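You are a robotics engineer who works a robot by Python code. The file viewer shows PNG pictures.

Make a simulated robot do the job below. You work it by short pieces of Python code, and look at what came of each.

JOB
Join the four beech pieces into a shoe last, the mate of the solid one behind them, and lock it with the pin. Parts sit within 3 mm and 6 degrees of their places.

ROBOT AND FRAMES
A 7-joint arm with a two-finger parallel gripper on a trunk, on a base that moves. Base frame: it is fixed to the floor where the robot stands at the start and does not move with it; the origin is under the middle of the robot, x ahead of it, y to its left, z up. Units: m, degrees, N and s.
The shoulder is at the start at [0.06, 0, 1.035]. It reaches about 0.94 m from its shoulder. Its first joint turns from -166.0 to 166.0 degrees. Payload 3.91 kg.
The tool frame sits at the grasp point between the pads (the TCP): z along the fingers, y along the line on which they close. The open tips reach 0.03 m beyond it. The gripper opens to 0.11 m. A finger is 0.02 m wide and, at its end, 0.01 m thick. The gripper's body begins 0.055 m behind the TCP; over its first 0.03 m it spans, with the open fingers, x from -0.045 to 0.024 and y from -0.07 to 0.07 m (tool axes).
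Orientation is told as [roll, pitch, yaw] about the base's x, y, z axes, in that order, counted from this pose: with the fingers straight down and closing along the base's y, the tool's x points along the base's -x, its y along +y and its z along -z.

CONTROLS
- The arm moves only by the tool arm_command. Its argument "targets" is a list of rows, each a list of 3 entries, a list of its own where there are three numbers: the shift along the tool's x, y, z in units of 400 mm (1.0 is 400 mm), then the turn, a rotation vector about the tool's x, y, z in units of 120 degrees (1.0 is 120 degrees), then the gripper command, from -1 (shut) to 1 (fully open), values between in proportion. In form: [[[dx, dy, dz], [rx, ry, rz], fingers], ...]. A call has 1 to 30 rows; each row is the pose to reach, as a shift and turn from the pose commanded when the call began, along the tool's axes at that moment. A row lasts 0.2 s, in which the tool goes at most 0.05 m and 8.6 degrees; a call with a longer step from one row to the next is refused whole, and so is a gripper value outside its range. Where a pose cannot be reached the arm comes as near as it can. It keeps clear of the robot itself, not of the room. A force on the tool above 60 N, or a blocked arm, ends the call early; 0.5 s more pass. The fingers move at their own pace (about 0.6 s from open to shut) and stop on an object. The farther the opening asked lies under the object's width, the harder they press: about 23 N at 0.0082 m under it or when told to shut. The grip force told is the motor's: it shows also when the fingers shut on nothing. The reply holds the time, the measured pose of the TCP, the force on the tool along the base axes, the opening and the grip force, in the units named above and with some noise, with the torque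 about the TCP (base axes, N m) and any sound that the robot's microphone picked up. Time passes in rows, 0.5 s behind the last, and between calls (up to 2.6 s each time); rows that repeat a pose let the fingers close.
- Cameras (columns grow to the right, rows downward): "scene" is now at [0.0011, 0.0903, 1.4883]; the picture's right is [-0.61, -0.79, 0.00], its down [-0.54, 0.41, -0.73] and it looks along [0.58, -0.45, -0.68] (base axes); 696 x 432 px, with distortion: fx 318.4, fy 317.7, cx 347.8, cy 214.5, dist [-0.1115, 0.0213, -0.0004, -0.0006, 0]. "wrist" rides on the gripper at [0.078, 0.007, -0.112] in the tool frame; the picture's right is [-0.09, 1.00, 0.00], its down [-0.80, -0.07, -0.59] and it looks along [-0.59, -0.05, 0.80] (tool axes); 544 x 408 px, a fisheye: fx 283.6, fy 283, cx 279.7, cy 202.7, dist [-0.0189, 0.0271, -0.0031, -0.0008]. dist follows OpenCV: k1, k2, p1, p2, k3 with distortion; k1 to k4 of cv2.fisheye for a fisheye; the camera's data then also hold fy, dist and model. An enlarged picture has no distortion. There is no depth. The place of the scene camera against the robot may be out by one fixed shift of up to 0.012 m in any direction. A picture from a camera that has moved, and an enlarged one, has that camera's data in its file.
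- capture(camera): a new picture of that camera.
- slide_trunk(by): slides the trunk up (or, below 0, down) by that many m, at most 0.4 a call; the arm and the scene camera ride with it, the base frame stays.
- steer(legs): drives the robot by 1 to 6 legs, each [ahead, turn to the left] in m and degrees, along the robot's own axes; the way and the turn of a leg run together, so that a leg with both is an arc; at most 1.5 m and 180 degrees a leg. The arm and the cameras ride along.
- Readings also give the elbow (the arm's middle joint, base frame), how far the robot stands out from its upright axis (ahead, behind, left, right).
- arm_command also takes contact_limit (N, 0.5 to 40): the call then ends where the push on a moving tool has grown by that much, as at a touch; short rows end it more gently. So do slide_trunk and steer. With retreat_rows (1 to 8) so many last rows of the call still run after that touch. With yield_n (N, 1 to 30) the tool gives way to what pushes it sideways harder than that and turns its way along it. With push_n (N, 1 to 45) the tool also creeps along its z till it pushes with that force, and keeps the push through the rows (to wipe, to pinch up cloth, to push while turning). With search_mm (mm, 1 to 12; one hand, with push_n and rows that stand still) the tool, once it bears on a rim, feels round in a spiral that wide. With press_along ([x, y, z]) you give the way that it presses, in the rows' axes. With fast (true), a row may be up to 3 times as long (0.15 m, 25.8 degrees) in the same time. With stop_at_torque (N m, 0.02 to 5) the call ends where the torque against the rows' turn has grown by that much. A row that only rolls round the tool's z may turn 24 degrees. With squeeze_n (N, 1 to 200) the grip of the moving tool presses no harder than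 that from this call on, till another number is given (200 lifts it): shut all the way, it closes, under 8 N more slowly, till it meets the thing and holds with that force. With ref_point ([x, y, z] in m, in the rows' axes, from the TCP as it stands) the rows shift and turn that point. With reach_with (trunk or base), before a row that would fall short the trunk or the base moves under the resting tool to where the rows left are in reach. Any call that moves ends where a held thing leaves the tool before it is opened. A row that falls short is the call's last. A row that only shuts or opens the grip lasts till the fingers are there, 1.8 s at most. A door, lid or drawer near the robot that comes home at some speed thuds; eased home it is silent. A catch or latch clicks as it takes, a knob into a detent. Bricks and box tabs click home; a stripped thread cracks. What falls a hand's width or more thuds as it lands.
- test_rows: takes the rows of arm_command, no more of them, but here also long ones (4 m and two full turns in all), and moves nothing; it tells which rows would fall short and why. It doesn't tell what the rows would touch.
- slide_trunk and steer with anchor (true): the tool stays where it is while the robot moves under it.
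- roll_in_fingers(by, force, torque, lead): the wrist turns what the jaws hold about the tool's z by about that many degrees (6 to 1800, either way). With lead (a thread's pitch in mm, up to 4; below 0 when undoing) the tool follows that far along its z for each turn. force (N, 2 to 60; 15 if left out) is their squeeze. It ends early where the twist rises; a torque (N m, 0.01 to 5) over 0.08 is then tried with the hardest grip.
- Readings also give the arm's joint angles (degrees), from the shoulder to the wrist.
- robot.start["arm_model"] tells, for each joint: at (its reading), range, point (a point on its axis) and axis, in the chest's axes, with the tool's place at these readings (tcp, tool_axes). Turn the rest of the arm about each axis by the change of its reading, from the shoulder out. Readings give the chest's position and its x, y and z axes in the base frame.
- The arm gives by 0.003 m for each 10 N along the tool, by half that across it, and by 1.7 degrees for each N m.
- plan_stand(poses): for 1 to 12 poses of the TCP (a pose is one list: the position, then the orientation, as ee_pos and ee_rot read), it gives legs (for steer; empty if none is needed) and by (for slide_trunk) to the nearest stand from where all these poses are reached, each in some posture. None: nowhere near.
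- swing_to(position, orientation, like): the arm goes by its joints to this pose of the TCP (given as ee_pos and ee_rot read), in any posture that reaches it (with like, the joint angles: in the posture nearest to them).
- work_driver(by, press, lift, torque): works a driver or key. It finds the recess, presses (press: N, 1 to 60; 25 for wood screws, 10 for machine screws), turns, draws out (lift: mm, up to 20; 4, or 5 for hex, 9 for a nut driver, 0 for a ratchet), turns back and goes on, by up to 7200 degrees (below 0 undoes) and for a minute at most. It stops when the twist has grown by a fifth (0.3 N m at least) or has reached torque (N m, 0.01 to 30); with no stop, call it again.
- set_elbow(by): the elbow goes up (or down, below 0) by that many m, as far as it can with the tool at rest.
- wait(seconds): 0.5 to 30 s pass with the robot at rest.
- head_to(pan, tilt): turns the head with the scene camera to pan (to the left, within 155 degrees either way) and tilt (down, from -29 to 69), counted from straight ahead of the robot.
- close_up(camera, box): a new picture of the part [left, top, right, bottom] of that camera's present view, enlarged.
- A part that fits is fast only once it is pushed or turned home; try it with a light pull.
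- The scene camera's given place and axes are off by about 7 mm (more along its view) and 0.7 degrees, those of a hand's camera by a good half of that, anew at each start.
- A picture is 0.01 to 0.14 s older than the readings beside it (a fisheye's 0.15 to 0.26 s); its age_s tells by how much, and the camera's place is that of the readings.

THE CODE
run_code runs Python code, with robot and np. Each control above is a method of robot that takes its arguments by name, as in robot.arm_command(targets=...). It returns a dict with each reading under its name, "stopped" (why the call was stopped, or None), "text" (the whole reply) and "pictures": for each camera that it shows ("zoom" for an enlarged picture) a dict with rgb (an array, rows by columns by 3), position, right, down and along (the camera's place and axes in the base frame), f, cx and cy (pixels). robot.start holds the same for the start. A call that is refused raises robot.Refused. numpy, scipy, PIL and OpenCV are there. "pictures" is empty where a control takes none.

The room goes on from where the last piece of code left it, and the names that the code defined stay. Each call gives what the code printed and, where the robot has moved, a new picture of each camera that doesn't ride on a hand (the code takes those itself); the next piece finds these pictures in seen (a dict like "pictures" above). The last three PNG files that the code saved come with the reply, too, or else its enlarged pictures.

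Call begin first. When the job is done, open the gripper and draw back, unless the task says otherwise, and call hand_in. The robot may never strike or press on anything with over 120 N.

Request:
begin()

```text
The code runs in /workdir/runs/start0.
clock: 0.0
ee_pos: [0.2402, -0.2509, 1.0895]
ee_rot: [-0.1, 0.0, 0.0]
force: [-0.2, 0.5, 0.2]
ft_torque: [-0.01, 0.01, 0.03]
opening: 0.1098
finger_force: 0.0
joint angles: [1.7, -13.6, -45.4, 125.4, -10.7, 64.6, -41.6]
elbow: [-0.005, -0.027, 1.4079]
trunk travel left (down, up): [-0.48, 0.13]
robot x, y, heading: [0.0022, -0.0014, -0.2]
stands out: [0.295, 0.25, 0.258, 0.321]
chest position: [-0.0001, 0.0002, 1.0347]
chest axes: [[1.0, 0.0, 0.0], [0.0, 1.0, 0.0], [0.0, 0.0, 1.0]]
head pan, tilt: [-37.6, 42.7]
at 0 s; pictures: scene
```

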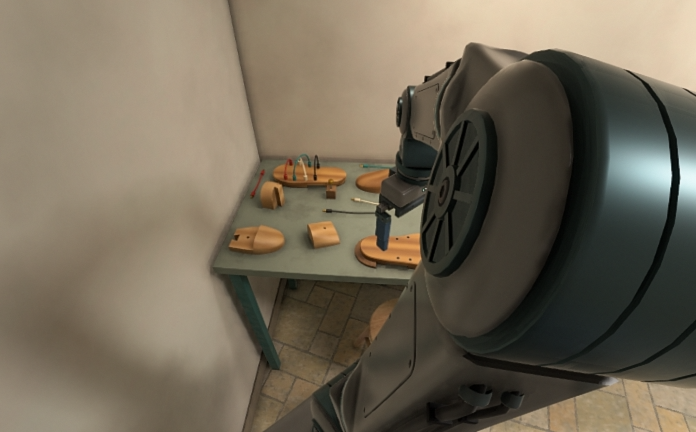

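```python
import numpy as np, cv2
from PIL import Image
print(robot.start.keys())
print(robot.start['arm_model'])
r=robot.capture(camera='wrist')
print(r['text'])
p=r['pictures']['wrist']
print({k:v for k,v in p.items() if k!='rgb'})
Image.fromarray(p['rgb']).resize((1088,816)).save('w.png')
r=robot.close_up(camera='scene',box=[210,140,430,290])
p=r['pictures']['zoom']
print({k:v for k,v in p.items() if k!='rgb'},p['rgb'].shape)
Image.fromarray(p['rgb']).save('z.png')
```

```text
dict_keys(['stopped', 'text', 'clock', 'ee_pos', 'ee_rot', 'force', 'ft_torque', 'opening', 'finger_force', 'joint angles', 'elbow', 'trunk travel left (down, up)', 'robot x, y, heading', 'stands out', 'chest position', 'chest axes', 'head pan, tilt', 'pictures', 'arm_model'])
{'at': [1.65, -13.57, -45.41, 125.35, -10.67, 64.65, -41.62], 'range': [[-164.0, 164.0], [-84.0, 118.0], [-147.0, 147.0], [2.0, 147.0], [-164.0, 164.0], [-115.0, 115.0], [-172.0, 172.0]], 'point': [[0.06, 0.0, -0.1599], [0.06, 0.0, 0.0001], [0.0333, 0.0008, 0.1109], [-0.0041, -0.0251, 0.3757], [0.0788, -0.1081, 0.3613], [0.2395, -0.2511, 0.2594], [0.2395, -0.2511, 0.1894]], 'axis': [[0.0, 0.0, -1.0], [0.0288, 0.9996, 0.0], [-0.2346, 0.0068, 0.9721], [0.7122, 0.6818, 0.1671], [0.6754, -0.6005, -0.428], [0.6644, 0.7474, -0.0002], [0.0, -0.0003, -1.0]], 'slides': [False, False, False, False, False, False, False], 'tcp': [0.2395, -0.2511, 0.0544], 'tool_axes': [[-1.0, 0.0002, 0.0], [0.0002, 1.0, -0.0003], [0.0, -0.0003, -1.0]]}
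taken
{'position': array([ 0.1614, -0.2428,  1.1996]), 'right': array([8.810e-02, 9.961e-01, 2.000e-04]), 'down': array([ 0.8012, -0.071 ,  0.5943]), 'along': array([ 0.592 , -0.0522, -0.8043]), 'f': 283.6, 'cx': 279.7, 'cy': 202.7, 'fy': 283.0, 'dist': array([-0.0189,  0.0271, -0.0031, -0.0008]), 'model': 'fisheye', 'age_s': 0.218}
{'position': array([1.1000e-03, 9.0300e-02, 1.4883e+00]), 'right': array([-0.6101, -0.7923,  0.    ]), 'down': array([-0.5373,  0.4137, -0.735 ]), 'along': array([ 0.5824, -0.4484, -0.6781]), 'f': 894.7, 'cx': 429.6, 'cy': 215.4, 'age_s': 0.025} (434, 696, 3)
at 0 s; pictures: w.png, z.png
```

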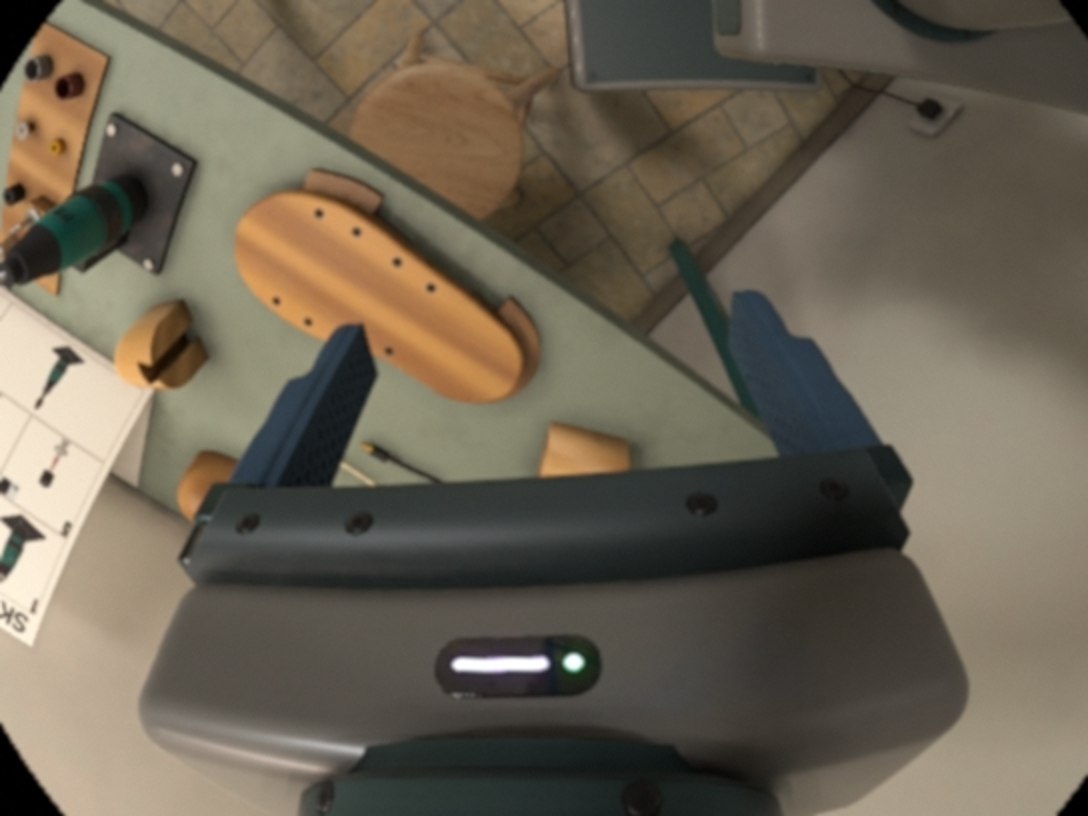

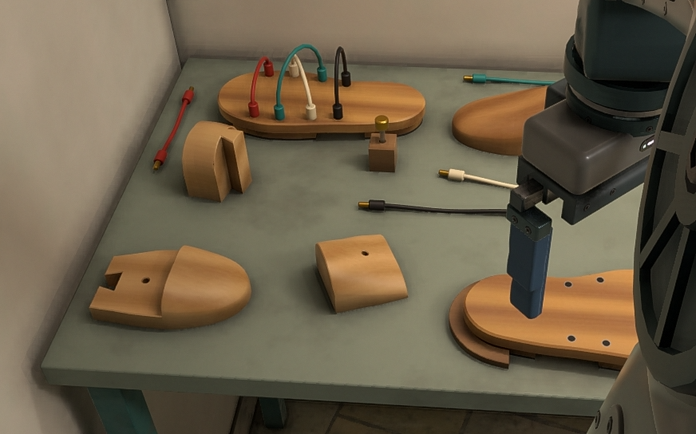

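```python
from scipy.spatial.transform import Rotation as Rot
import pickle, time
R0=np.diag([-1.,1.,-1.])
def rpy2R(rpy): return Rot.from_euler('xyz',rpy,degrees=True).as_matrix()@R0
def R2rpy(R): return Rot.from_matrix(R@R0.T).as_euler('xyz',degrees=True)
def camR(p): return np.array([p['right'],p['down'],p['along']]).T
def ray(p,uv):
    uv=np.array(uv,float).reshape(-1,1,2)
    K=np.array([[p['f'],0,p['cx']],[0,p.get('fy',p['f']),p['cy']],[0,0,1.]])
    if 'dist' in p and p.get('model')=='fisheye':
        n=cv2.fisheye.undistortPoints(uv,K,np.array(p['dist'],float))
    elif 'dist' in p:
        n=cv2.undistortPointsIter(uv,K,np.array(p['dist'],float),None,None,(3,50,1e-9)) if hasattr(cv2,'undistortPointsIter') else cv2.undistortPoints(uv,K,np.array(p['dist'],float))
    else:
        n=(uv-[p['cx'],p['cy']])/[K[0,0],K[1,1]]
    n=n.reshape(-1,2); d=np.c_[n,np.ones(len(n))]@camR(p).T
    d/=np.linalg.norm(d,axis=1)[:,None]
    return d[0] if len(d)==1 else d
def proj(p,X):
    X=np.array(X,float).reshape(-1,3)
    c=(X-p['position'])@camR(p)
    K=np.array([[p['f'],0,p['cx']],[0,p.get('fy',p['f']),p['cy']],[0,0,1.]])
    if 'dist' in p and p.get('model')=='fisheye':
        uv,_=cv2.fisheye.projectPoints(c.reshape(-1,1,3),np.zeros(3),np.zeros(3),K,np.array(p['dist'],float))
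    elif 'dist' in p:
        uv,_=cv2.projectPoints(c.reshape(-1,1,3),np.zeros(3),np.zeros(3),K,np.array(p['dist'],float))
    else:
        uv=c[:,:2]/c[:,2:]*[K[0,0],K[1,1]]+[p['cx'],p['cy']]
    uv=uv.reshape(-1,2)
    return uv[0] if len(uv)==1 else uv
def onz(p,uv,z):
    d=np.atleast_2d(ray(p,uv)); t=(z-p['position'][2])/d[:,2]
    X=p['position']+d*t[:,None]
    return X[0] if len(X)==1 else X
def tri(obs):
    A=np.zeros((3,3));b=np.zeros(3)
    for p,uv in obs:
        d=ray(p,uv);M=np.eye(3)-np.outer(d,d);A+=M;b+=M@p['position']
    X=np.linalg.solve(A,b)
    res=[np.linalg.norm(np.cross(ray(p,uv),X-p['position'])) for p,uv in obs]
    return X,np.round(res,4)
np.set_printoptions(precision=4,suppress=True,linewidth=160)
w0=robot.capture(camera='wrist')['pictures']['wrist']
z0=p
s0=robot.start['pictures']['scene']
print(tri([(z0,(361,205)),(w0,(366/2,447/2))]))
print(tri([(z0,(571,338)),(w0,(431/2,288/2))]))
print(tri([(z0,(568,284)),(w0,(389/2,351/2))]))
```

```text
(array([-0.4582,  0.2716,  1.966 ]), array([0.0925, 0.0925]))
(array([ 0.3354, -0.3484,  0.8281]), array([0.014, 0.014]))
(array([ 0.395 , -0.4026,  0.813 ]), array([0.0146, 0.0146]))
at 0 s; pictures: none, as the robot has not moved
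```

```python
print(tri([(z0,(571,338)),(w0,(431/2,288/2))]),tri([(z0,(606,343)),(w0,(397/2,262/2))]),tri([(z0,(600,280)),(w0,(308/2,322/2))]))
for z in (0.78,0.80):
    print(z)
    print('scene corners',onz(z0,[(42,367),(186,58),(620,398),(540,68)],z))
    print('wrist edge',onz(w0,np.array([(100,8),(400,181),(640,330),(770,430)])/2,z))
    print('stool',onz(w0,np.array([(440,140),(440,62),(523,140),(350,130)])/2,0.45))
    print('base',onz(w0,np.array([(575,85),(815,85)])/2,0.2))
```

```text
(array([ 0.3354, -0.3484,  0.8281]), array([0.014, 0.014])) (array([ 0.3062, -0.3639,  0.8401]), array([0.0137, 0.0137])) (array([ 0.3829, -0.4682,  0.7868]), array([0.0304, 0.0304]))
0.78
scene corners [[ 0.6679  0.0594  0.78  ]
 [ 1.0892 -0.3039  0.78  ]
 [ 0.2944 -0.3652  0.78  ]
 [ 0.7585 -0.6909  0.78  ]]
wrist edge [[ 0.0296 -0.6118  0.78  ]
 [ 0.2478 -0.372   0.78  ]
 [ 0.3969 -0.195   0.78  ]
 [ 0.5194 -0.0627  0.78  ]]
stool [[ 0.2675 -0.4092  0.45  ]
 [ 0.1623 -0.3939  0.45  ]
 [ 0.2819 -0.3007  0.45  ]
 [ 0.2311 -0.5301  0.45  ]]
base [[ 0.2317 -0.2225  0.2   ]
 [ 0.2309  0.207   0.2   ]]
0.8
scene corners [[ 0.6491  0.0602  0.8   ]
 [ 1.0584 -0.2928  0.8   ]
 [ 0.2861 -0.3524  0.8   ]
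 [ 0.7371 -0.6688  0.8   ]]
wrist edge [[ 0.0359 -0.5942  0.8   ]
 [ 0.2437 -0.3659  0.8   ]
 [ 0.3857 -0.1972  0.8   ]
 [ 0.5024 -0.0713  0.8   ]]
stool [[ 0.2675 -0.4092  0.45  ]
 [ 0.1623 -0.3939  0.45  ]
 [ 0.2819 -0.3007  0.45  ]
 [ 0.2311 -0.5301  0.45  ]]
base [[ 0.2317 -0.2225  0.2   ]
 [ 0.2309  0.207   0.2   ]]
at 0 s; pictures: none, as the robot has not moved
```

```python
S={'r':robot.start,'g':1.0}
def upd(r):
    S['r']=r; return r
def pose():
    r=S['r']; return np.array(r['ee_pos'],float), rpy2R(r['ee_rot'])
def brief(r):
    print('t',r['clock'],'pos',r['ee_pos'],'rot',r['ee_rot'],'F',r['force'],'T',r['ft_torque'],'open',r['opening'],'ff',r['finger_force'],'stop',r['stopped'])
    ex=[l for l in r['text'].split('\n') if not any(l.startswith(k) for k in ('clock','ee_','force:','ft_t','opening','finger_f','joint an','elbow','trunk tr','robot x','stands','chest','head pan'))]
    if ex: print('   ',ex)
def g_of(w): return float(np.clip(w/0.11*2-1,-1,1))
def rows_to(P,R,P0,Rr0,step=0.04,astep=7.0,g=None,nmin=1):
    d=Rr0.T@(np.array(P)-P0); rv=Rot.from_matrix(Rr0.T@R).as_rotvec(degrees=True)
    n=int(max(nmin,np.ceil(np.linalg.norm(d)/step),np.ceil(np.linalg.norm(rv)/astep)))
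    g=S['g'] if g is None else g
    return [[list(map(float,d*(i/n)/0.4)),list(map(float,rv*(i/n)/120)),g] for i in range(1,n+1)]
def goto(P,R=None,step=0.04,astep=7.0,g=None,hold=0,quiet=False,**kw):
    if g is not None: S['g']=g
    for it in range(8):
        P0,Rr0=pose()
        Rt=Rr0 if R is None else R
        rows=rows_to(P,Rt,P0,Rr0,step,astep)
        last=len(rows)+hold<=30
        rows=rows+[rows[-1]]*hold if last else rows[:min(28,len(rows)-1)]
        r=upd(robot.arm_command(targets=rows,**kw))
        if r['stopped'] or last: break
    if not quiet or r['stopped']: brief(r)
    return r
def test(P,R):
    P0,Rr0=pose()
    rows=rows_to(P,R,P0,Rr0,0.06,10)
    if len(rows)>30: rows=rows_to(P,R,P0,Rr0,0.2,30)
    print(robot.test_rows(targets=rows)['text'])
def Rdown(yaw): return rpy2R([0,0,yaw])
def save(p,name,s=1):
    im=Image.fromarray(p['rgb'] if isinstance(p,dict) else p)
    if s!=1: im=im.resize((int(im.width*s),int(im.height*s)),Image.LANCZOS)
    im.save(name)
def zoom(cam,box,name=None,s=1):
    p=robot.close_up(camera=cam,box=[int(round(b)) for b in box])['pictures']['zoom']
    if name: save(p,name,s)
    return p
def cap(cam,name=None,s=1):
    p=robot.capture(camera=cam)['pictures'][cam]
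    if name: save(p,name,s)
    return p
test([-0.05,-0.45,1.15],Rdown(-41))
r=goto([-0.05,-0.45,1.15],Rdown(-41))
print(r['text'])
```

```text
every row is in reach
t 2.5 pos [-0.0515, -0.4509, 1.1496] rot [0.0, -0.1, -41.0] F [0.8, 0.1, -0.4] T [0.0, -0.01, 0.02] open 0.1098 ff 0.0 stop None
    ["joints allow a turn about the tool's z of: [290.0, -100.0]"]
clock: 2.5
ee_pos: [-0.0515, -0.4509, 1.1496]
ee_rot: [0.0, -0.1, -41.0]
force: [0.8, 0.1, -0.4]
ft_torque: [0.0, -0.01, 0.02]
opening: 0.1098
finger_force: 0.0
joint angles: [51.5, 24.5, -71.2, 91.6, 23.5, 81.0, -84.0]
elbow: [0.1375, -0.1516, 1.3725]
joints allow a turn about the tool's z of: [290.0, -100.0]
trunk travel left (down, up): [-0.48, 0.13]
robot x, y, heading: [0.0022, -0.0014, -0.2]
stands out: [0.25, 0.25, 0.258, 0.51]
chest position: [-0.0, 0.0007, 1.0342]
chest axes: [[1.0, -0.0001, -0.0002], [0.0001, 1.0, -0.0006], [0.0002, 0.0006, 1.0]]
head pan, tilt: [-37.6, 42.7]
at 3 s; pictures: scene
```

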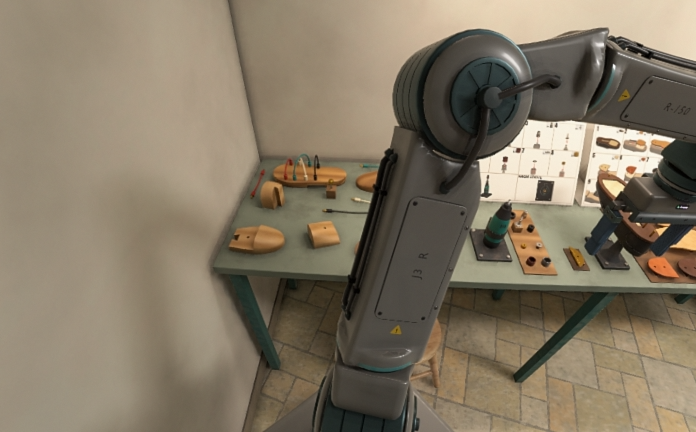

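```python
print(robot.set_elbow(by=-0.15)['text'])
r=upd(robot.wait(seconds=0.5))
```

```text
clock: 4.2
ee_pos: [-0.0513, -0.4522, 1.1476]
ee_rot: [-0.1, 0.1, -40.9]
force: [0.4, -0.2, 0.8]
ft_torque: [-0.01, 0.01, 0.01]
opening: 0.1098
finger_force: 0.1
joint angles: [52.7, 61.8, -111.8, 91.7, 59.6, 108.1, -114.0]
elbow: [0.2319, -0.2826, 1.2282]
trunk travel left (down, up): [-0.48, 0.13]
robot x, y, heading: [0.0022, -0.0014, -0.2]
stands out: [0.302, 0.25, 0.258, 0.511]
chest position: [-0.0007, -0.0012, 1.0345]
chest axes: [[1.0, 0.0, -0.0001], [0.0, 1.0, 0.0007], [0.0001, -0.0007, 1.0]]
head pan, tilt: [-37.6, 42.7]
at 5 s; pictures: scene
```

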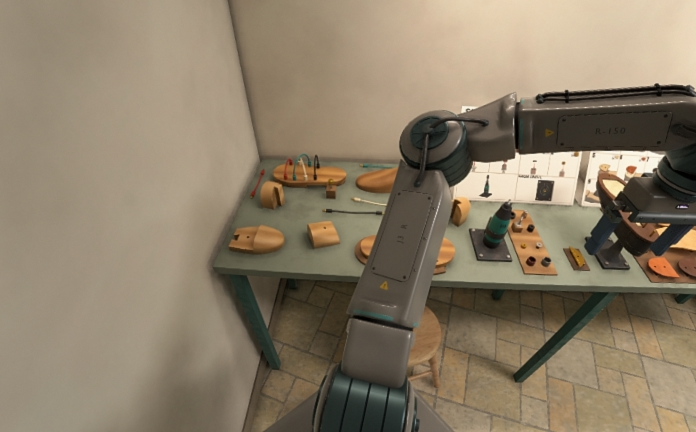

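```python
upd(robot.set_elbow(by=0.18)); print(S['r']['joint angles'],S['r']['elbow'])
upd(robot.head_to(pan=-110,tilt=35)); cap('scene','a.png')
upd(robot.head_to(pan=60,tilt=35)); cap('scene','b.png')
upd(robot.head_to(pan=-40,tilt=43))
```

```text
[62.9, 17.0, -51.4, 91.7, 13.5, 77.8, -75.1] [0.0934, -0.1312, 1.3922]
at 14 s; pictures: scene, a.png, b.png
```

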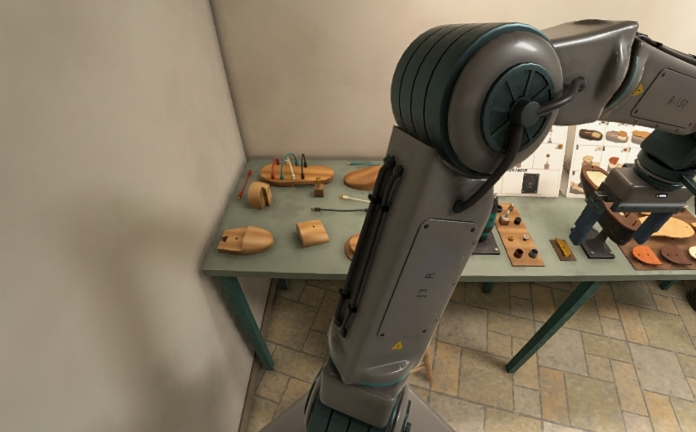

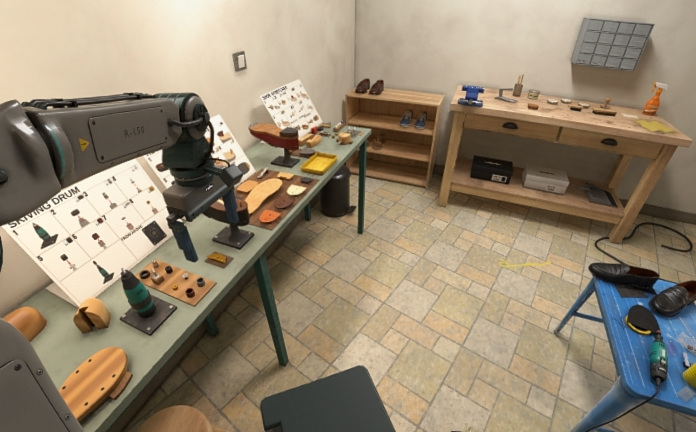

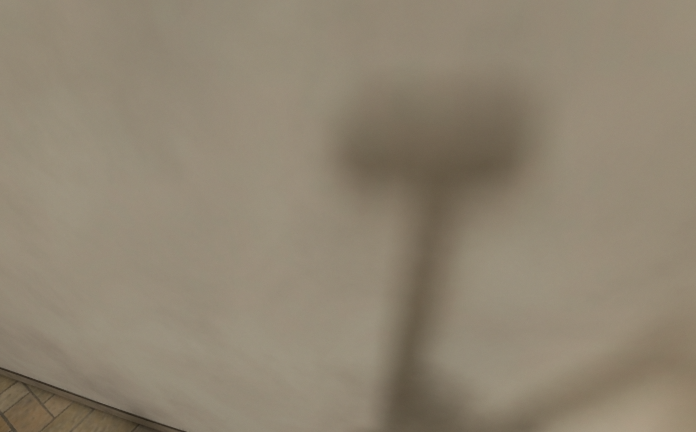

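```python
r=goto([-0.33,-0.36,1.15],Rdown(-100))
print(r['joint angles'],r['elbow'])
```

```text
t 16.2 pos [-0.3298, -0.3601, 1.1504] rot [0.2, 0.1, -100.0] F [-0.2, -0.6, -0.1] T [0.03, 0.05, -0.02] open 0.1098 ff 0.0 stop None
    ["joints allow a turn about the tool's z of: [250.0, -130.0]"]
[100.1, 32.7, -60.5, 76.7, 28.1, 86.5, -58.1] [-0.0097, -0.2126, 1.3466]
at 16 s; pictures: scene
```

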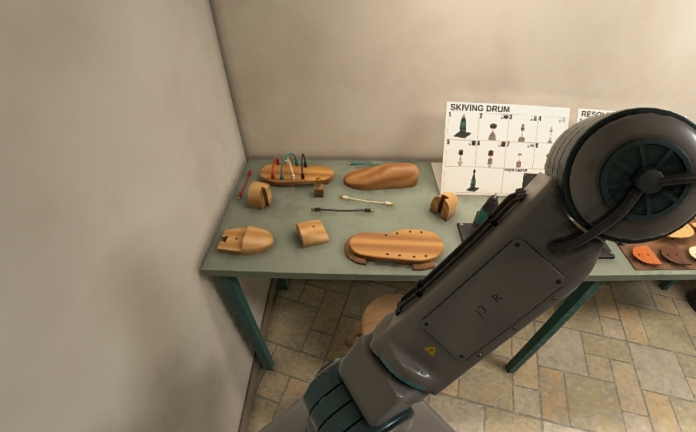

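```python
sA=cap('scene')
zA=zoom('scene',[200,130,480,290],'a.png',1.6)
zB=zoom('scene',[210,165,340,265],'b.png',1.6)
zC=zoom('scene',[335,150,465,235],'c.png',1.6)
```

```text
at 16 s; pictures: a.png, b.png, c.png
```

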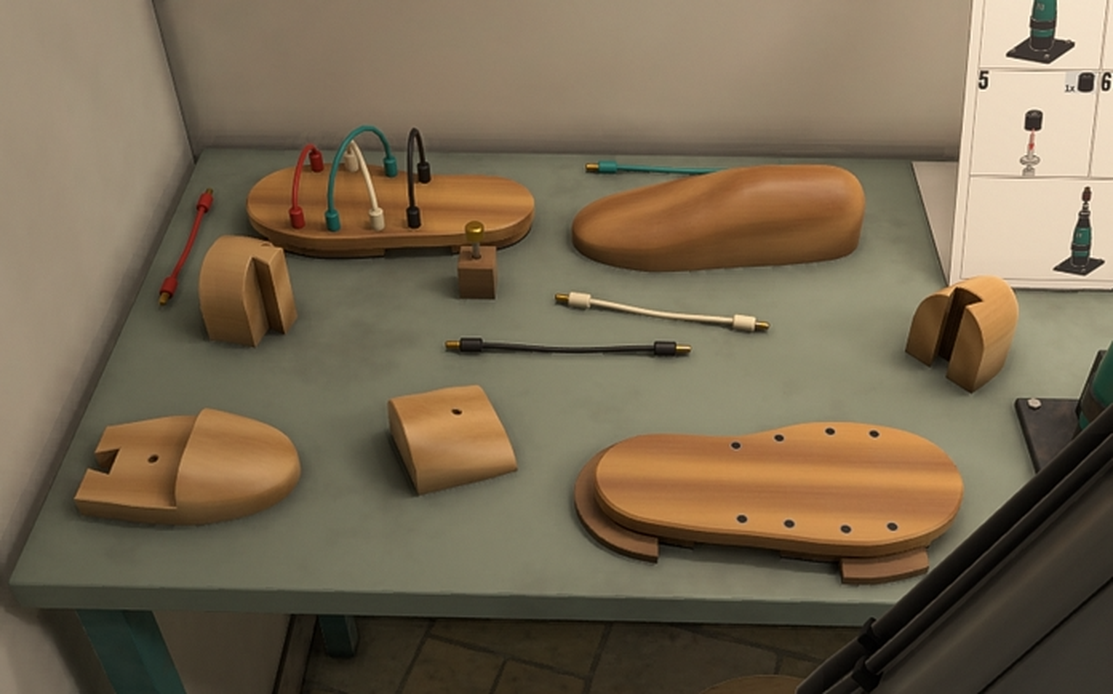

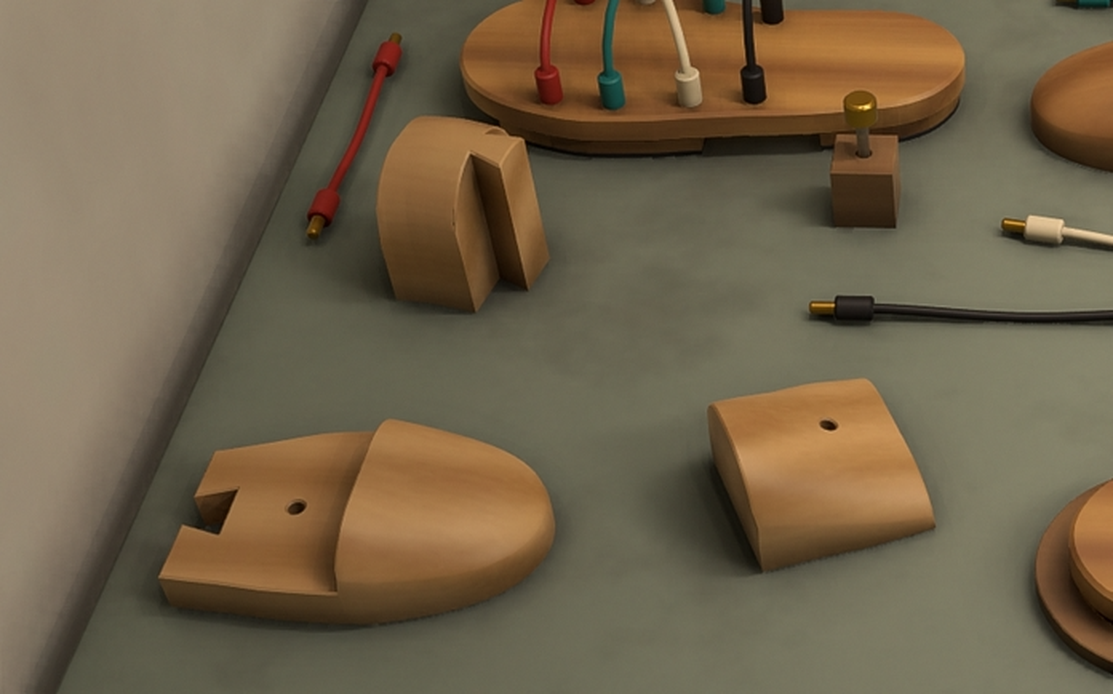

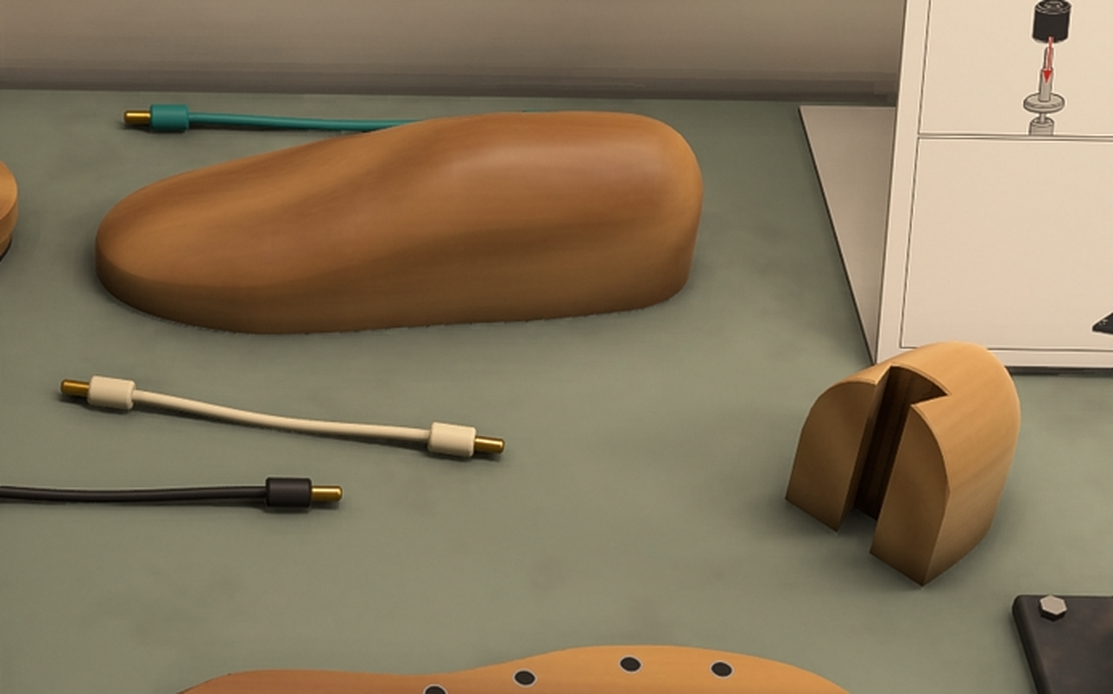

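```python
zt=0.79
def A(u,v): return (u/1.6,v/1.6)
th=np.radians(-41.0); nV=np.array([np.cos(th),np.sin(th),0]); uV=np.array([np.sin(th),-np.cos(th),0])
def toB(X): X=np.array(X); return np.stack([X@uV,X@nV,X[...,2]],-1)
def frB(b): b=np.array(b,float); return b[...,0:1]*uV+b[...,1:2]*nV+b[...,2:3]*np.array([0,0,1.])
for n,uv in dict(cornerFL=(10,581),cornerBL=(203,148),front=(890,602),back=(910,160),fore_back=(78,515),toe=(300,485),cap1=(419,494),cap2=(517,471),mid1=(210,341),mid2=(255,348),heel1=(906,351),heel2=(972,391),pin=(477,298),sole=(575,500),last0=(575,245),last1=(860,245),black0=(445,346),black1=(692,350)).items():
    print(n,onz(zA,A(*uv),zt),toB(onz(zA,A(*uv),zt)))
```

```text
cornerFL [0.6613 0.0584 0.79  ] [-0.478   0.4608  0.79  ]
cornerBL [ 1.0738 -0.3014  0.79  ] [-0.477   1.0082  0.79  ]
front [ 0.253  -0.3989  0.79  ] [0.135  0.4527 0.79  ]
back [ 0.593  -0.8387  0.79  ] [0.2439 0.9978 0.79  ]
fore_back [ 0.6882 -0.0026  0.79  ] [-0.4495  0.5211  0.79  ]
toe [ 0.6086 -0.1425  0.79  ] [-0.2917  0.5529  0.79  ]
cap1 [ 0.5435 -0.206   0.79  ] [-0.2011  0.5454  0.79  ]
cap2 [ 0.5146 -0.2762  0.79  ] [-0.1292  0.5696  0.79  ]
mid1 [ 0.7999 -0.1672  0.79  ] [-0.3985  0.7134  0.79  ]
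mid2 [ 0.7674 -0.1921  0.79  ] [-0.3584  0.7052  0.79  ]
heel1 [ 0.4111 -0.6096  0.79  ] [0.1904 0.7102 0.79  ]
heel2 [ 0.3455 -0.6126  0.79  ] [0.2357 0.6627 0.79  ]
pin [ 0.6997 -0.3744  0.79  ] [-0.1765  0.7737  0.79  ]
sole [ 0.4639 -0.2915  0.79  ] [-0.0843  0.5414  0.79  ]
last0 [ 0.703  -0.4895  0.79  ] [-0.0918  0.8516  0.79  ]
last1 [ 0.5325 -0.692   0.79  ] [0.1729 0.8559 0.79  ]
black0 [ 0.6662 -0.3163  0.79  ] [-0.1983  0.7102  0.79  ]
black1 [ 0.528  -0.4726  0.79  ] [0.0103 0.7086 0.79  ]
at 16 s; pictures: none, as the robot has not moved
```

```python
goto([0.1,-0.42,1.12],Rdown(-60),quiet=True)
goto(frB([-0.15,0.48,1.08]),Rdown(-41),quiet=True)
r=goto(frB([-0.30,0.54,1.02]),Rdown(-41),hold=2)
print(r['joint angles'],r['elbow'])
w1=cap('wrist','a.png',2)
```

```text
t 23.4 pos [0.605, -0.1288, 1.0217] rot [0.0, -0.1, -40.9] F [-0.1, -0.2, -0.4] T [0.0, 0.02, 0.01] open 0.1098 ff 0.1 stop None
    ['mean force: [0.68, 0.06, 0.36]', "joints allow a turn about the tool's z of: [180.0, -240.0]"]
[-2.3, 32.3, -22.9, 84.7, 13.1, 65.6, 18.1] [0.2934, -0.0049, 1.3346]
at 23 s; pictures: scene, a.png
```

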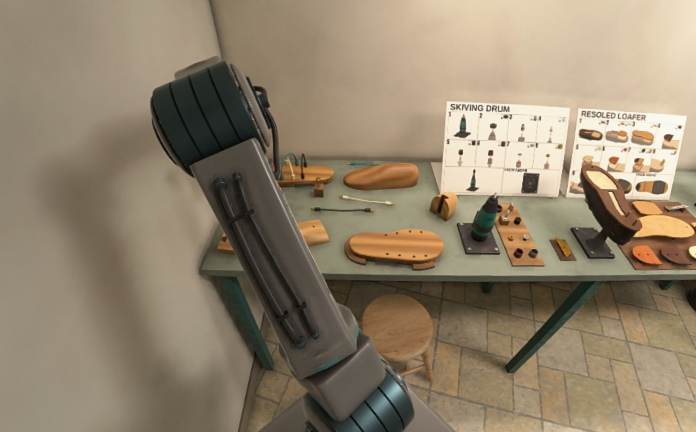

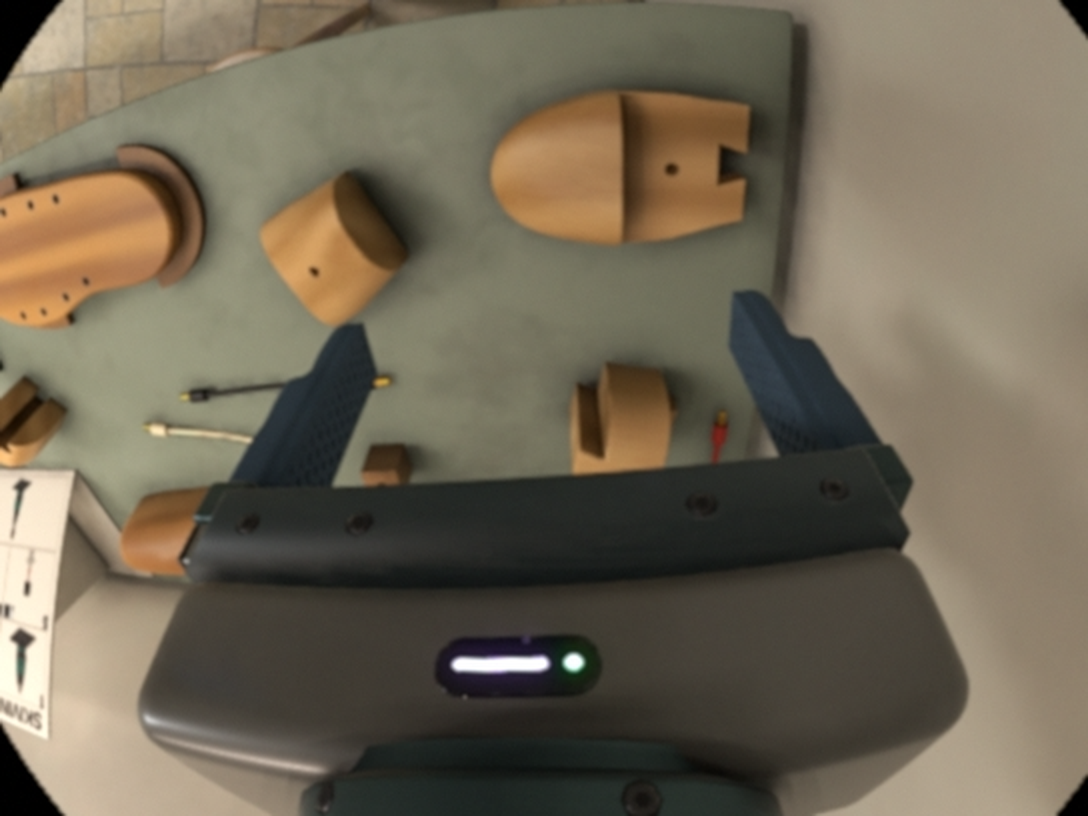

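```python
def wz(X,half,name=None,s=1,cam='wrist'):
    p=cap(cam); uv=proj(p,X); H,W=p['rgb'].shape[:2]
    hx=half; hy=half*H/W
    cx=np.clip(uv[0],hx,W-hx); cy=np.clip(uv[1],hy,H-hy)
    z=zoom(cam,[cx-hx,cy-hy,cx+hx,cy+hy],name,s)
    z['ee_pos'],z['ee_R']=pose()
    return z
v1f=wz(frB([-0.37,0.55,0.81]),80,'a.png',2)
v1c=wz(frB([-0.18,0.59,0.81]),50,'b.png',2)
print({k:v for k,v in v1f.items() if k!='rgb'},v1f['rgb'].shape)
```

```text
{'position': array([ 0.5498, -0.0698,  1.1326]), 'right': array([0.7201, 0.6938, 0.0011]), 'down': array([ 0.5569, -0.5788,  0.5957]), 'along': array([ 0.4139, -0.4284, -0.8032]), 'f': 773.9, 'cx': 64.4, 'cy': 623.8, 'age_s': 0.202, 'ee_pos': array([ 0.605 , -0.1288,  1.0217]), 'ee_R': array([[-0.7559,  0.6547,  0.0013],
       [ 0.6547,  0.7559, -0.0011],
       [-0.0017,  0.    , -1.    ]])} (544, 544, 3)
at 23 s; pictures: a.png, b.png
```

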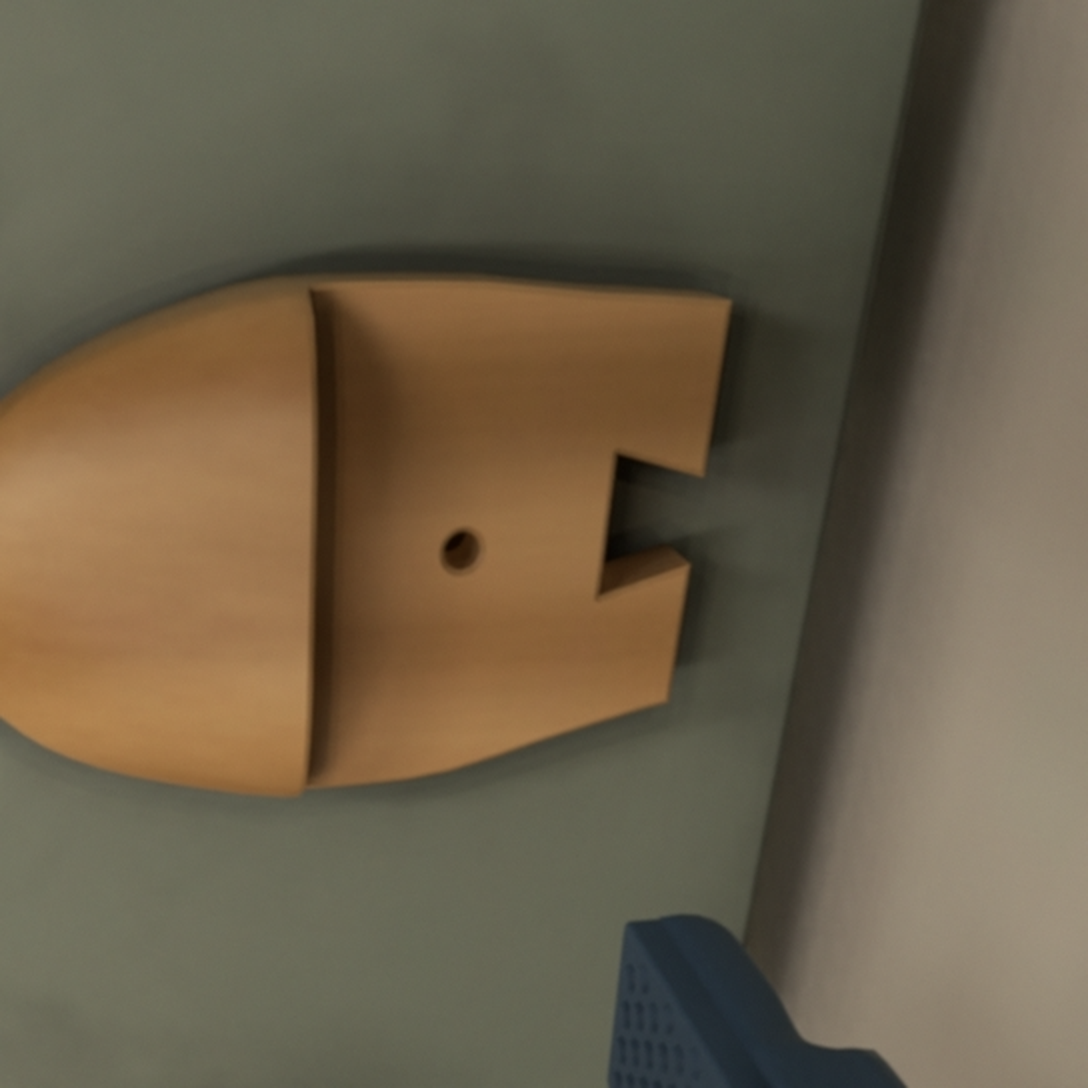

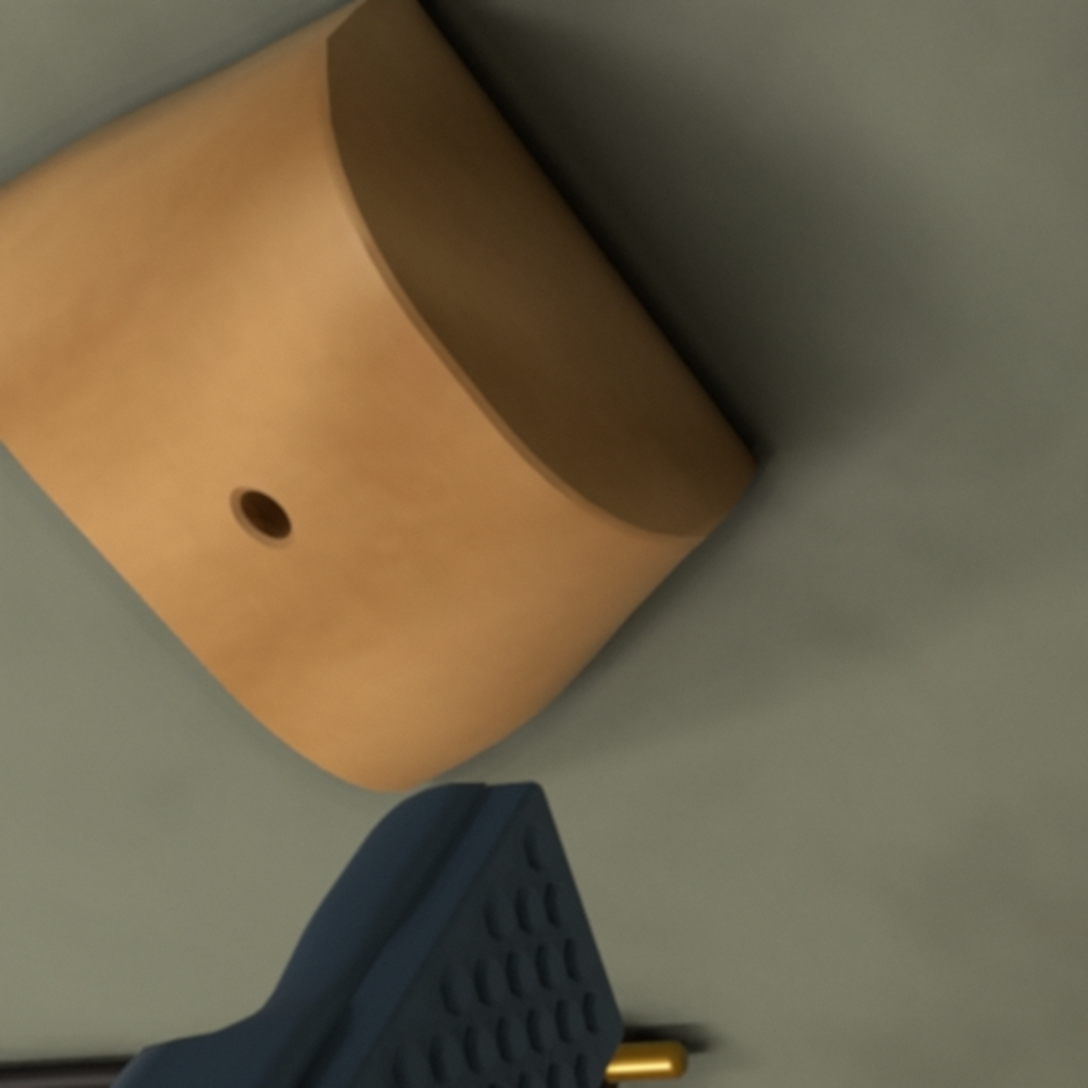

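```python
for i in range(4):
    r=robot.capture(camera='wrist'); p=r['pictures']['wrist']; print(p['position'],p['along'],list(r.keys())[:6])
for i in range(4):
    r=upd(robot.wait(seconds=0.5)); p=cap('wrist'); P,R=pose(); print(r['ee_pos'],r['ee_rot'],p['position'],R.T@(p['position']-P),R.T@p['along'],R.T@p['right'])
eye0=onz(zA,[A(*q) for q in [(736,445),(779,438),(830,431),(874,434),(742,519),(789,524),(846,529),(892,526)]],0.815)
print(toB(eye0))
```

```text
[ 0.5498 -0.0698  1.1326] [ 0.4139 -0.4284 -0.8032] ['stopped', 'text', 'taken', 'pictures']
[ 0.5498 -0.0698  1.1326] [ 0.4139 -0.4284 -0.8032] ['stopped', 'text', 'taken', 'pictures']
[ 0.5498 -0.0698  1.1326] [ 0.4139 -0.4284 -0.8032] ['stopped', 'text', 'taken', 'pictures']
[ 0.5498 -0.0698  1.1326] [ 0.4139 -0.4284 -0.8032] ['stopped', 'text', 'taken', 'pictures']
[0.605, -0.129, 1.0216] [0.0, -0.2, -40.9] [ 0.5496 -0.07    1.1325] [ 0.0801  0.0083 -0.1112] [-0.5912 -0.0518  0.8049] [-0.0897  0.996  -0.0019]
[0.605, -0.1291, 1.0217] [0.0, -0.2, -40.9] [ 0.5495 -0.07    1.1325] [ 0.0803  0.0083 -0.1111] [-0.5912 -0.0518  0.8048] [-0.0896  0.9959 -0.0019]
[0.605, -0.129, 1.0217] [0.0, -0.2, -40.9] [ 0.5495 -0.07    1.1325] [ 0.0802  0.0083 -0.1111] [-0.5912 -0.0518  0.8049] [-0.0896  0.9959 -0.0018]
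[0.605, -0.129, 1.0217] [0.0, -0.2, -40.9] [ 0.5495 -0.07    1.1325] [ 0.0802  0.0083 -0.1111] [-0.5912 -0.0518  0.8049] [-0.0896  0.9959 -0.0018]
[[0.0358 0.5758 0.815 ]
 [0.0687 0.5836 0.815 ]
 [0.1081 0.5915 0.815 ]
 [0.141  0.5889 0.815 ]
 [0.0349 0.5042 0.815 ]
 [0.0676 0.5001 0.815 ]
 [0.1072 0.4963 0.815 ]
 [0.1399 0.4995 0.815 ]]
at 25 s; pictures: scene
```

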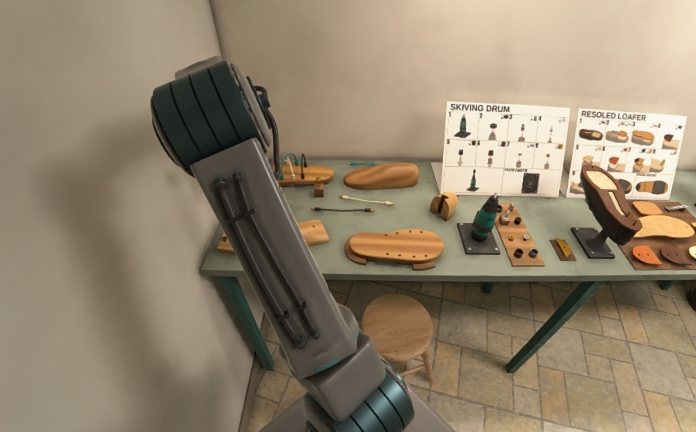

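```python
print('drill base',toB(onz(sA,[(458,224),(462,251),(499,254)],0.79)))
def view_pose(X,yaw,dist,lean=0.0,ang=20.0):
    # tool pose so that X is seen at 'ang' deg from tool z toward -x, at distance dist. lean: pitch about tool y
    R=Rdown(yaw)@Rot.from_euler('y',lean,degrees=True).as_matrix()
    d=np.array([-np.sin(np.radians(ang)),0,np.cos(np.radians(ang))])
    cam=np.array(X)-R@d*dist
    return cam-R@np.array([0.078,0.007,-0.112]),R
Ec=eye0.mean(0)
cal=[]
for yaw,dist,lean in [(-41,0.30,0),(-41,0.27,15),(-90,0.28,0),(-131,0.30,0),(10,0.28,0),(49,0.30,10)]:
    P,R=view_pose(Ec,yaw,dist,lean); print(toB(P),R2rpy(R))
P,R=view_pose(Ec,-41,0.30,0)
goto(P+[0,0,0.03],R,quiet=True); r=goto(P,R,hold=3)
z=wz(Ec,85,'a.png',1.5); cal.append(z)
```

```text
drill base [[0.2717 0.6498 0.79  ]
 [0.2573 0.5382 0.79  ]
 [0.3653 0.5269 0.79  ]]
[0.0949 0.5179 0.9849] [  0.   0. -41.]
[0.0949 0.5653 0.9556] [  0.  15. -41.]
[0.0791 0.5256 0.9661] [  0.   0. -90.]
[0.0633 0.5355 0.9849] [   0.    0. -131.]
[0.1061 0.5368 0.9661] [ 0.  0. 10.]
[0.0826 0.5495 0.9866] [-0. 10. 49.]
t 28.8 pos [0.3282, -0.4108, 0.984] rot [0.2, 0.4, -41.3] F [0.0, -1.1, 0.2] T [-0.02, -0.01, -0.03] open 0.1098 ff 0.0 stop None
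    ['mean force: [0.32, -0.69, -0.64]', "joints allow a turn about the tool's z of: [240.0, -210.0]"]
at 29 s; pictures: scene, a.png
```

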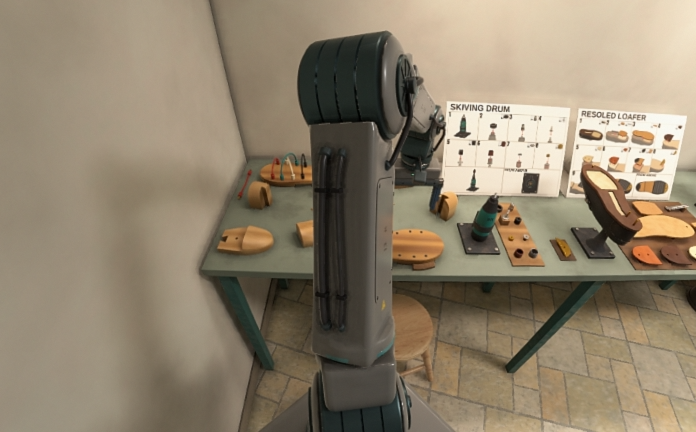

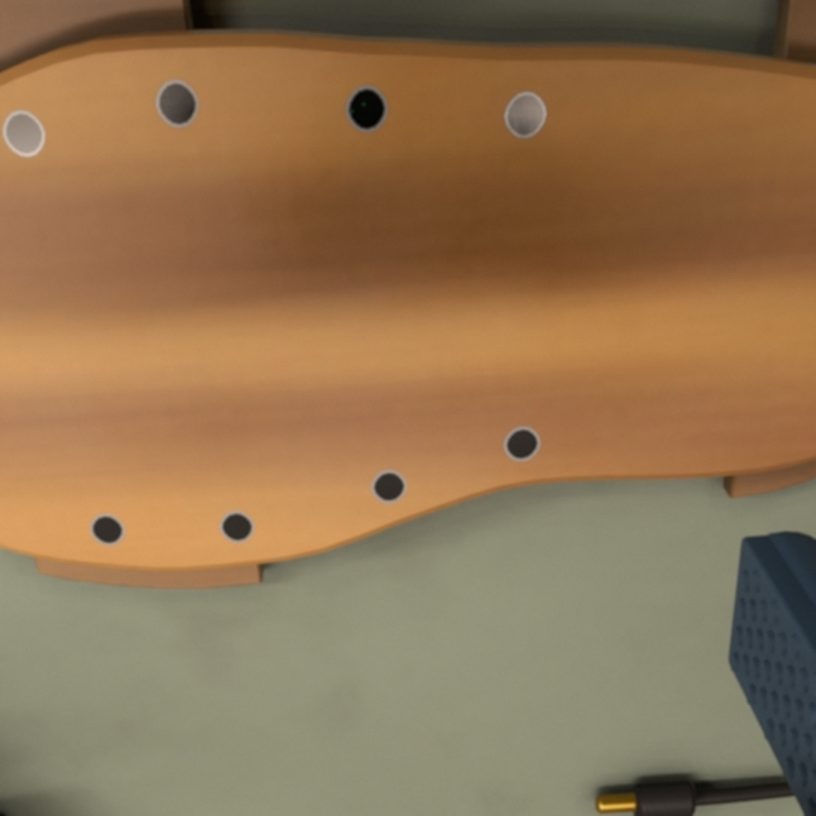

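```python
def blobs(p):
    im=p['rgb'].astype(np.float32); 
    sat=(im[...,0]-im[...,2])/(im[...,0]+8)
    m=(sat<0.33).astype(np.uint8)
    n,lab,st,ce=cv2.connectedComponentsWithStats(m)
    out=[]
    for i in range(1,n):
        x,y,w,h,a=st[i]
        if 40<a<1500 and 0.4<w/h<2.5 and a/(w*h)>0.6 and x>0 and y>0 and x+w<m.shape[1] and y+h<m.shape[0]: out.append(ce[i])
    return np.array(out)
def montage(ps,name,cols=3,s=1.0):
    ims=[cv2.resize(p['rgb'] if isinstance(p,dict) else p,None,fx=s,fy=s,interpolation=cv2.INTER_CUBIC) for p in ps]
    h=max(i.shape[0] for i in ims); w=max(i.shape[1] for i in ims)
    rows=(len(ims)+cols-1)//cols; M=np.zeros((rows*h,cols*w,3),np.uint8)
    for k,i in enumerate(ims): M[k//cols*h:k//cols*h+i.shape[0],k%cols*w:k%cols*w+i.shape[1]]=i
    Image.fromarray(M).save(name)
cal=[wz(Ec,105)]
for yaw,dist,lean in [(-41,0.27,15),(-90,0.28,0),(-131,0.30,0),(-175,0.30,-10),(10,0.28,0),(49,0.30,10),(-41,0.40,-10)]:
    P,R=view_pose(Ec,yaw,dist,lean); P[2]=max(P[2],0.96)
    r=goto(P,R,hold=3,quiet=True)
    if r['stopped']: break
    upd(robot.wait(seconds=0.5))
    cal.append(wz(Ec,105))
for c in cal: print(len(blobs(c)), c['ee_R'].T@(c['position']-c['ee_pos']),c['ee_R'].T@c['along'],c['ee_R'].T@c['right'])
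montage(cal,'a.png',4,0.6)
```

```text
8 [ 0.0784  0.0069 -0.1111] [-0.5943 -0.0551  0.8024] [-0.0893  0.996   0.0023]
8 [ 0.0779  0.0065 -0.1124] [-0.5943 -0.0521  0.8026] [-0.0906  0.9959 -0.0024]
8 [ 0.0793  0.0062 -0.1109] [-0.5936 -0.0521  0.8031] [-0.088   0.9962 -0.0003]
8 [ 0.0777  0.0072 -0.1115] [-0.5922 -0.0496  0.8043] [-0.0886  0.996  -0.0038]
8 [ 0.0783  0.0071 -0.1109] [-0.5918 -0.0533  0.8043] [-0.0894  0.996   0.0004]
8 [ 0.0784  0.0073 -0.1107] [-0.5912 -0.0524  0.8047] [-0.0864  0.9963  0.0015]
8 [ 0.0785  0.0066 -0.1101] [-0.5911 -0.0522  0.8049] [-0.0864  0.9963  0.0012]
8 [ 0.0796  0.0079 -0.1093] [-0.5927 -0.0515  0.8038] [-0.0867  0.9962 -0.0001]
at 45 s; pictures: scene, a.png
```

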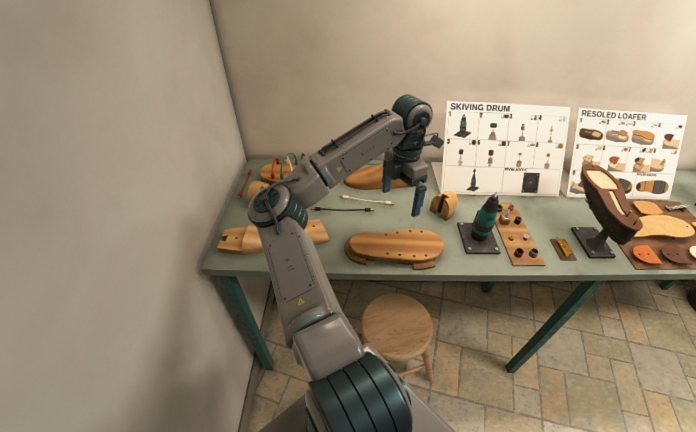

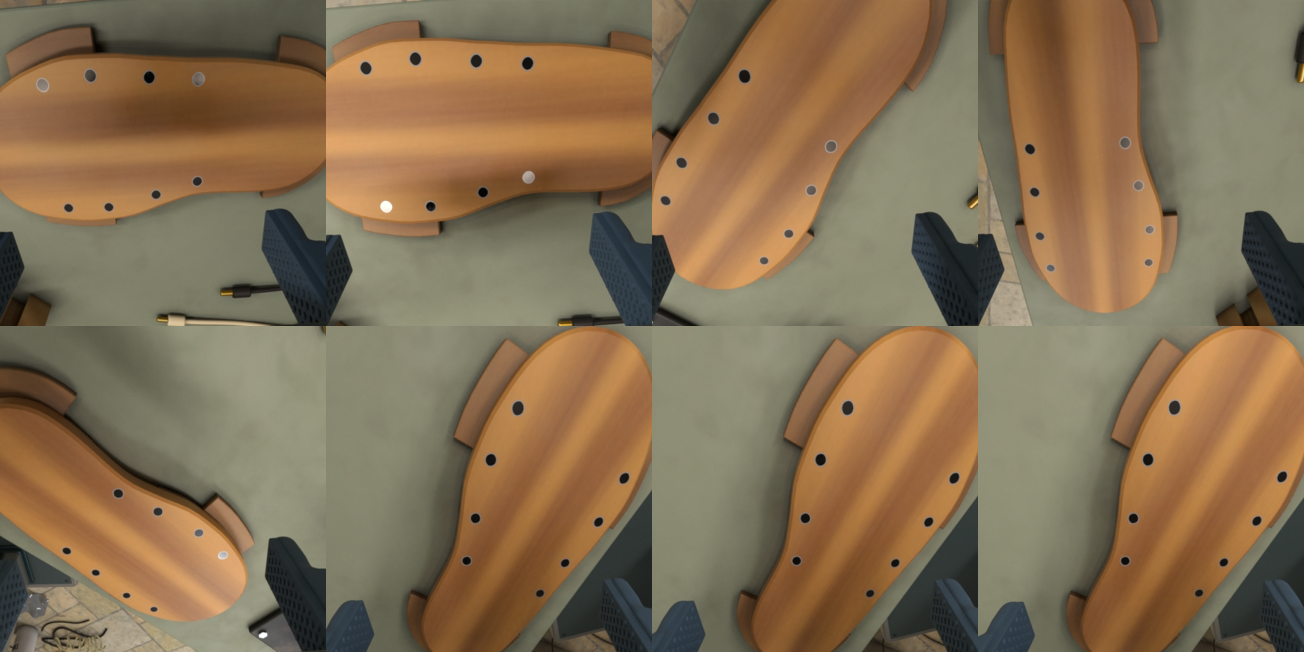

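```python
r=upd(robot.wait(seconds=0.5)); print(r['text']); print(toB(np.array(r['ee_pos'])))
```

```text
clock: 45.3
ee_pos: [0.3618, -0.4219, 0.9724]
ee_rot: [4.7, -3.6, 79.7]
force: [0.5, -0.5, 0.5]
mean force: [-0.13, 0.41, -0.06]
ft_torque: [-0.01, 0.03, -0.01]
opening: 0.1098
finger_force: 0.0
joint angles: [12.2, 90.3, -111.9, 92.9, 83.7, 114.9, 172.7]
elbow: [0.4263, -0.1126, 1.0443]
trunk travel left (down, up): [-0.48, 0.13]
robot x, y, heading: [0.0022, -0.0013, -0.2]
stands out: [0.489, 0.25, 0.258, 0.533]
chest position: [0.0007, 0.0003, 1.0323]
chest axes: [[1.0, 0.0, -0.0001], [0.0, 1.0, 0.0001], [0.0001, -0.0001, 1.0]]
head pan, tilt: [-40.1, 43.1]
[0.081  0.5498 0.9724]
at 45 s; pictures: scene
```

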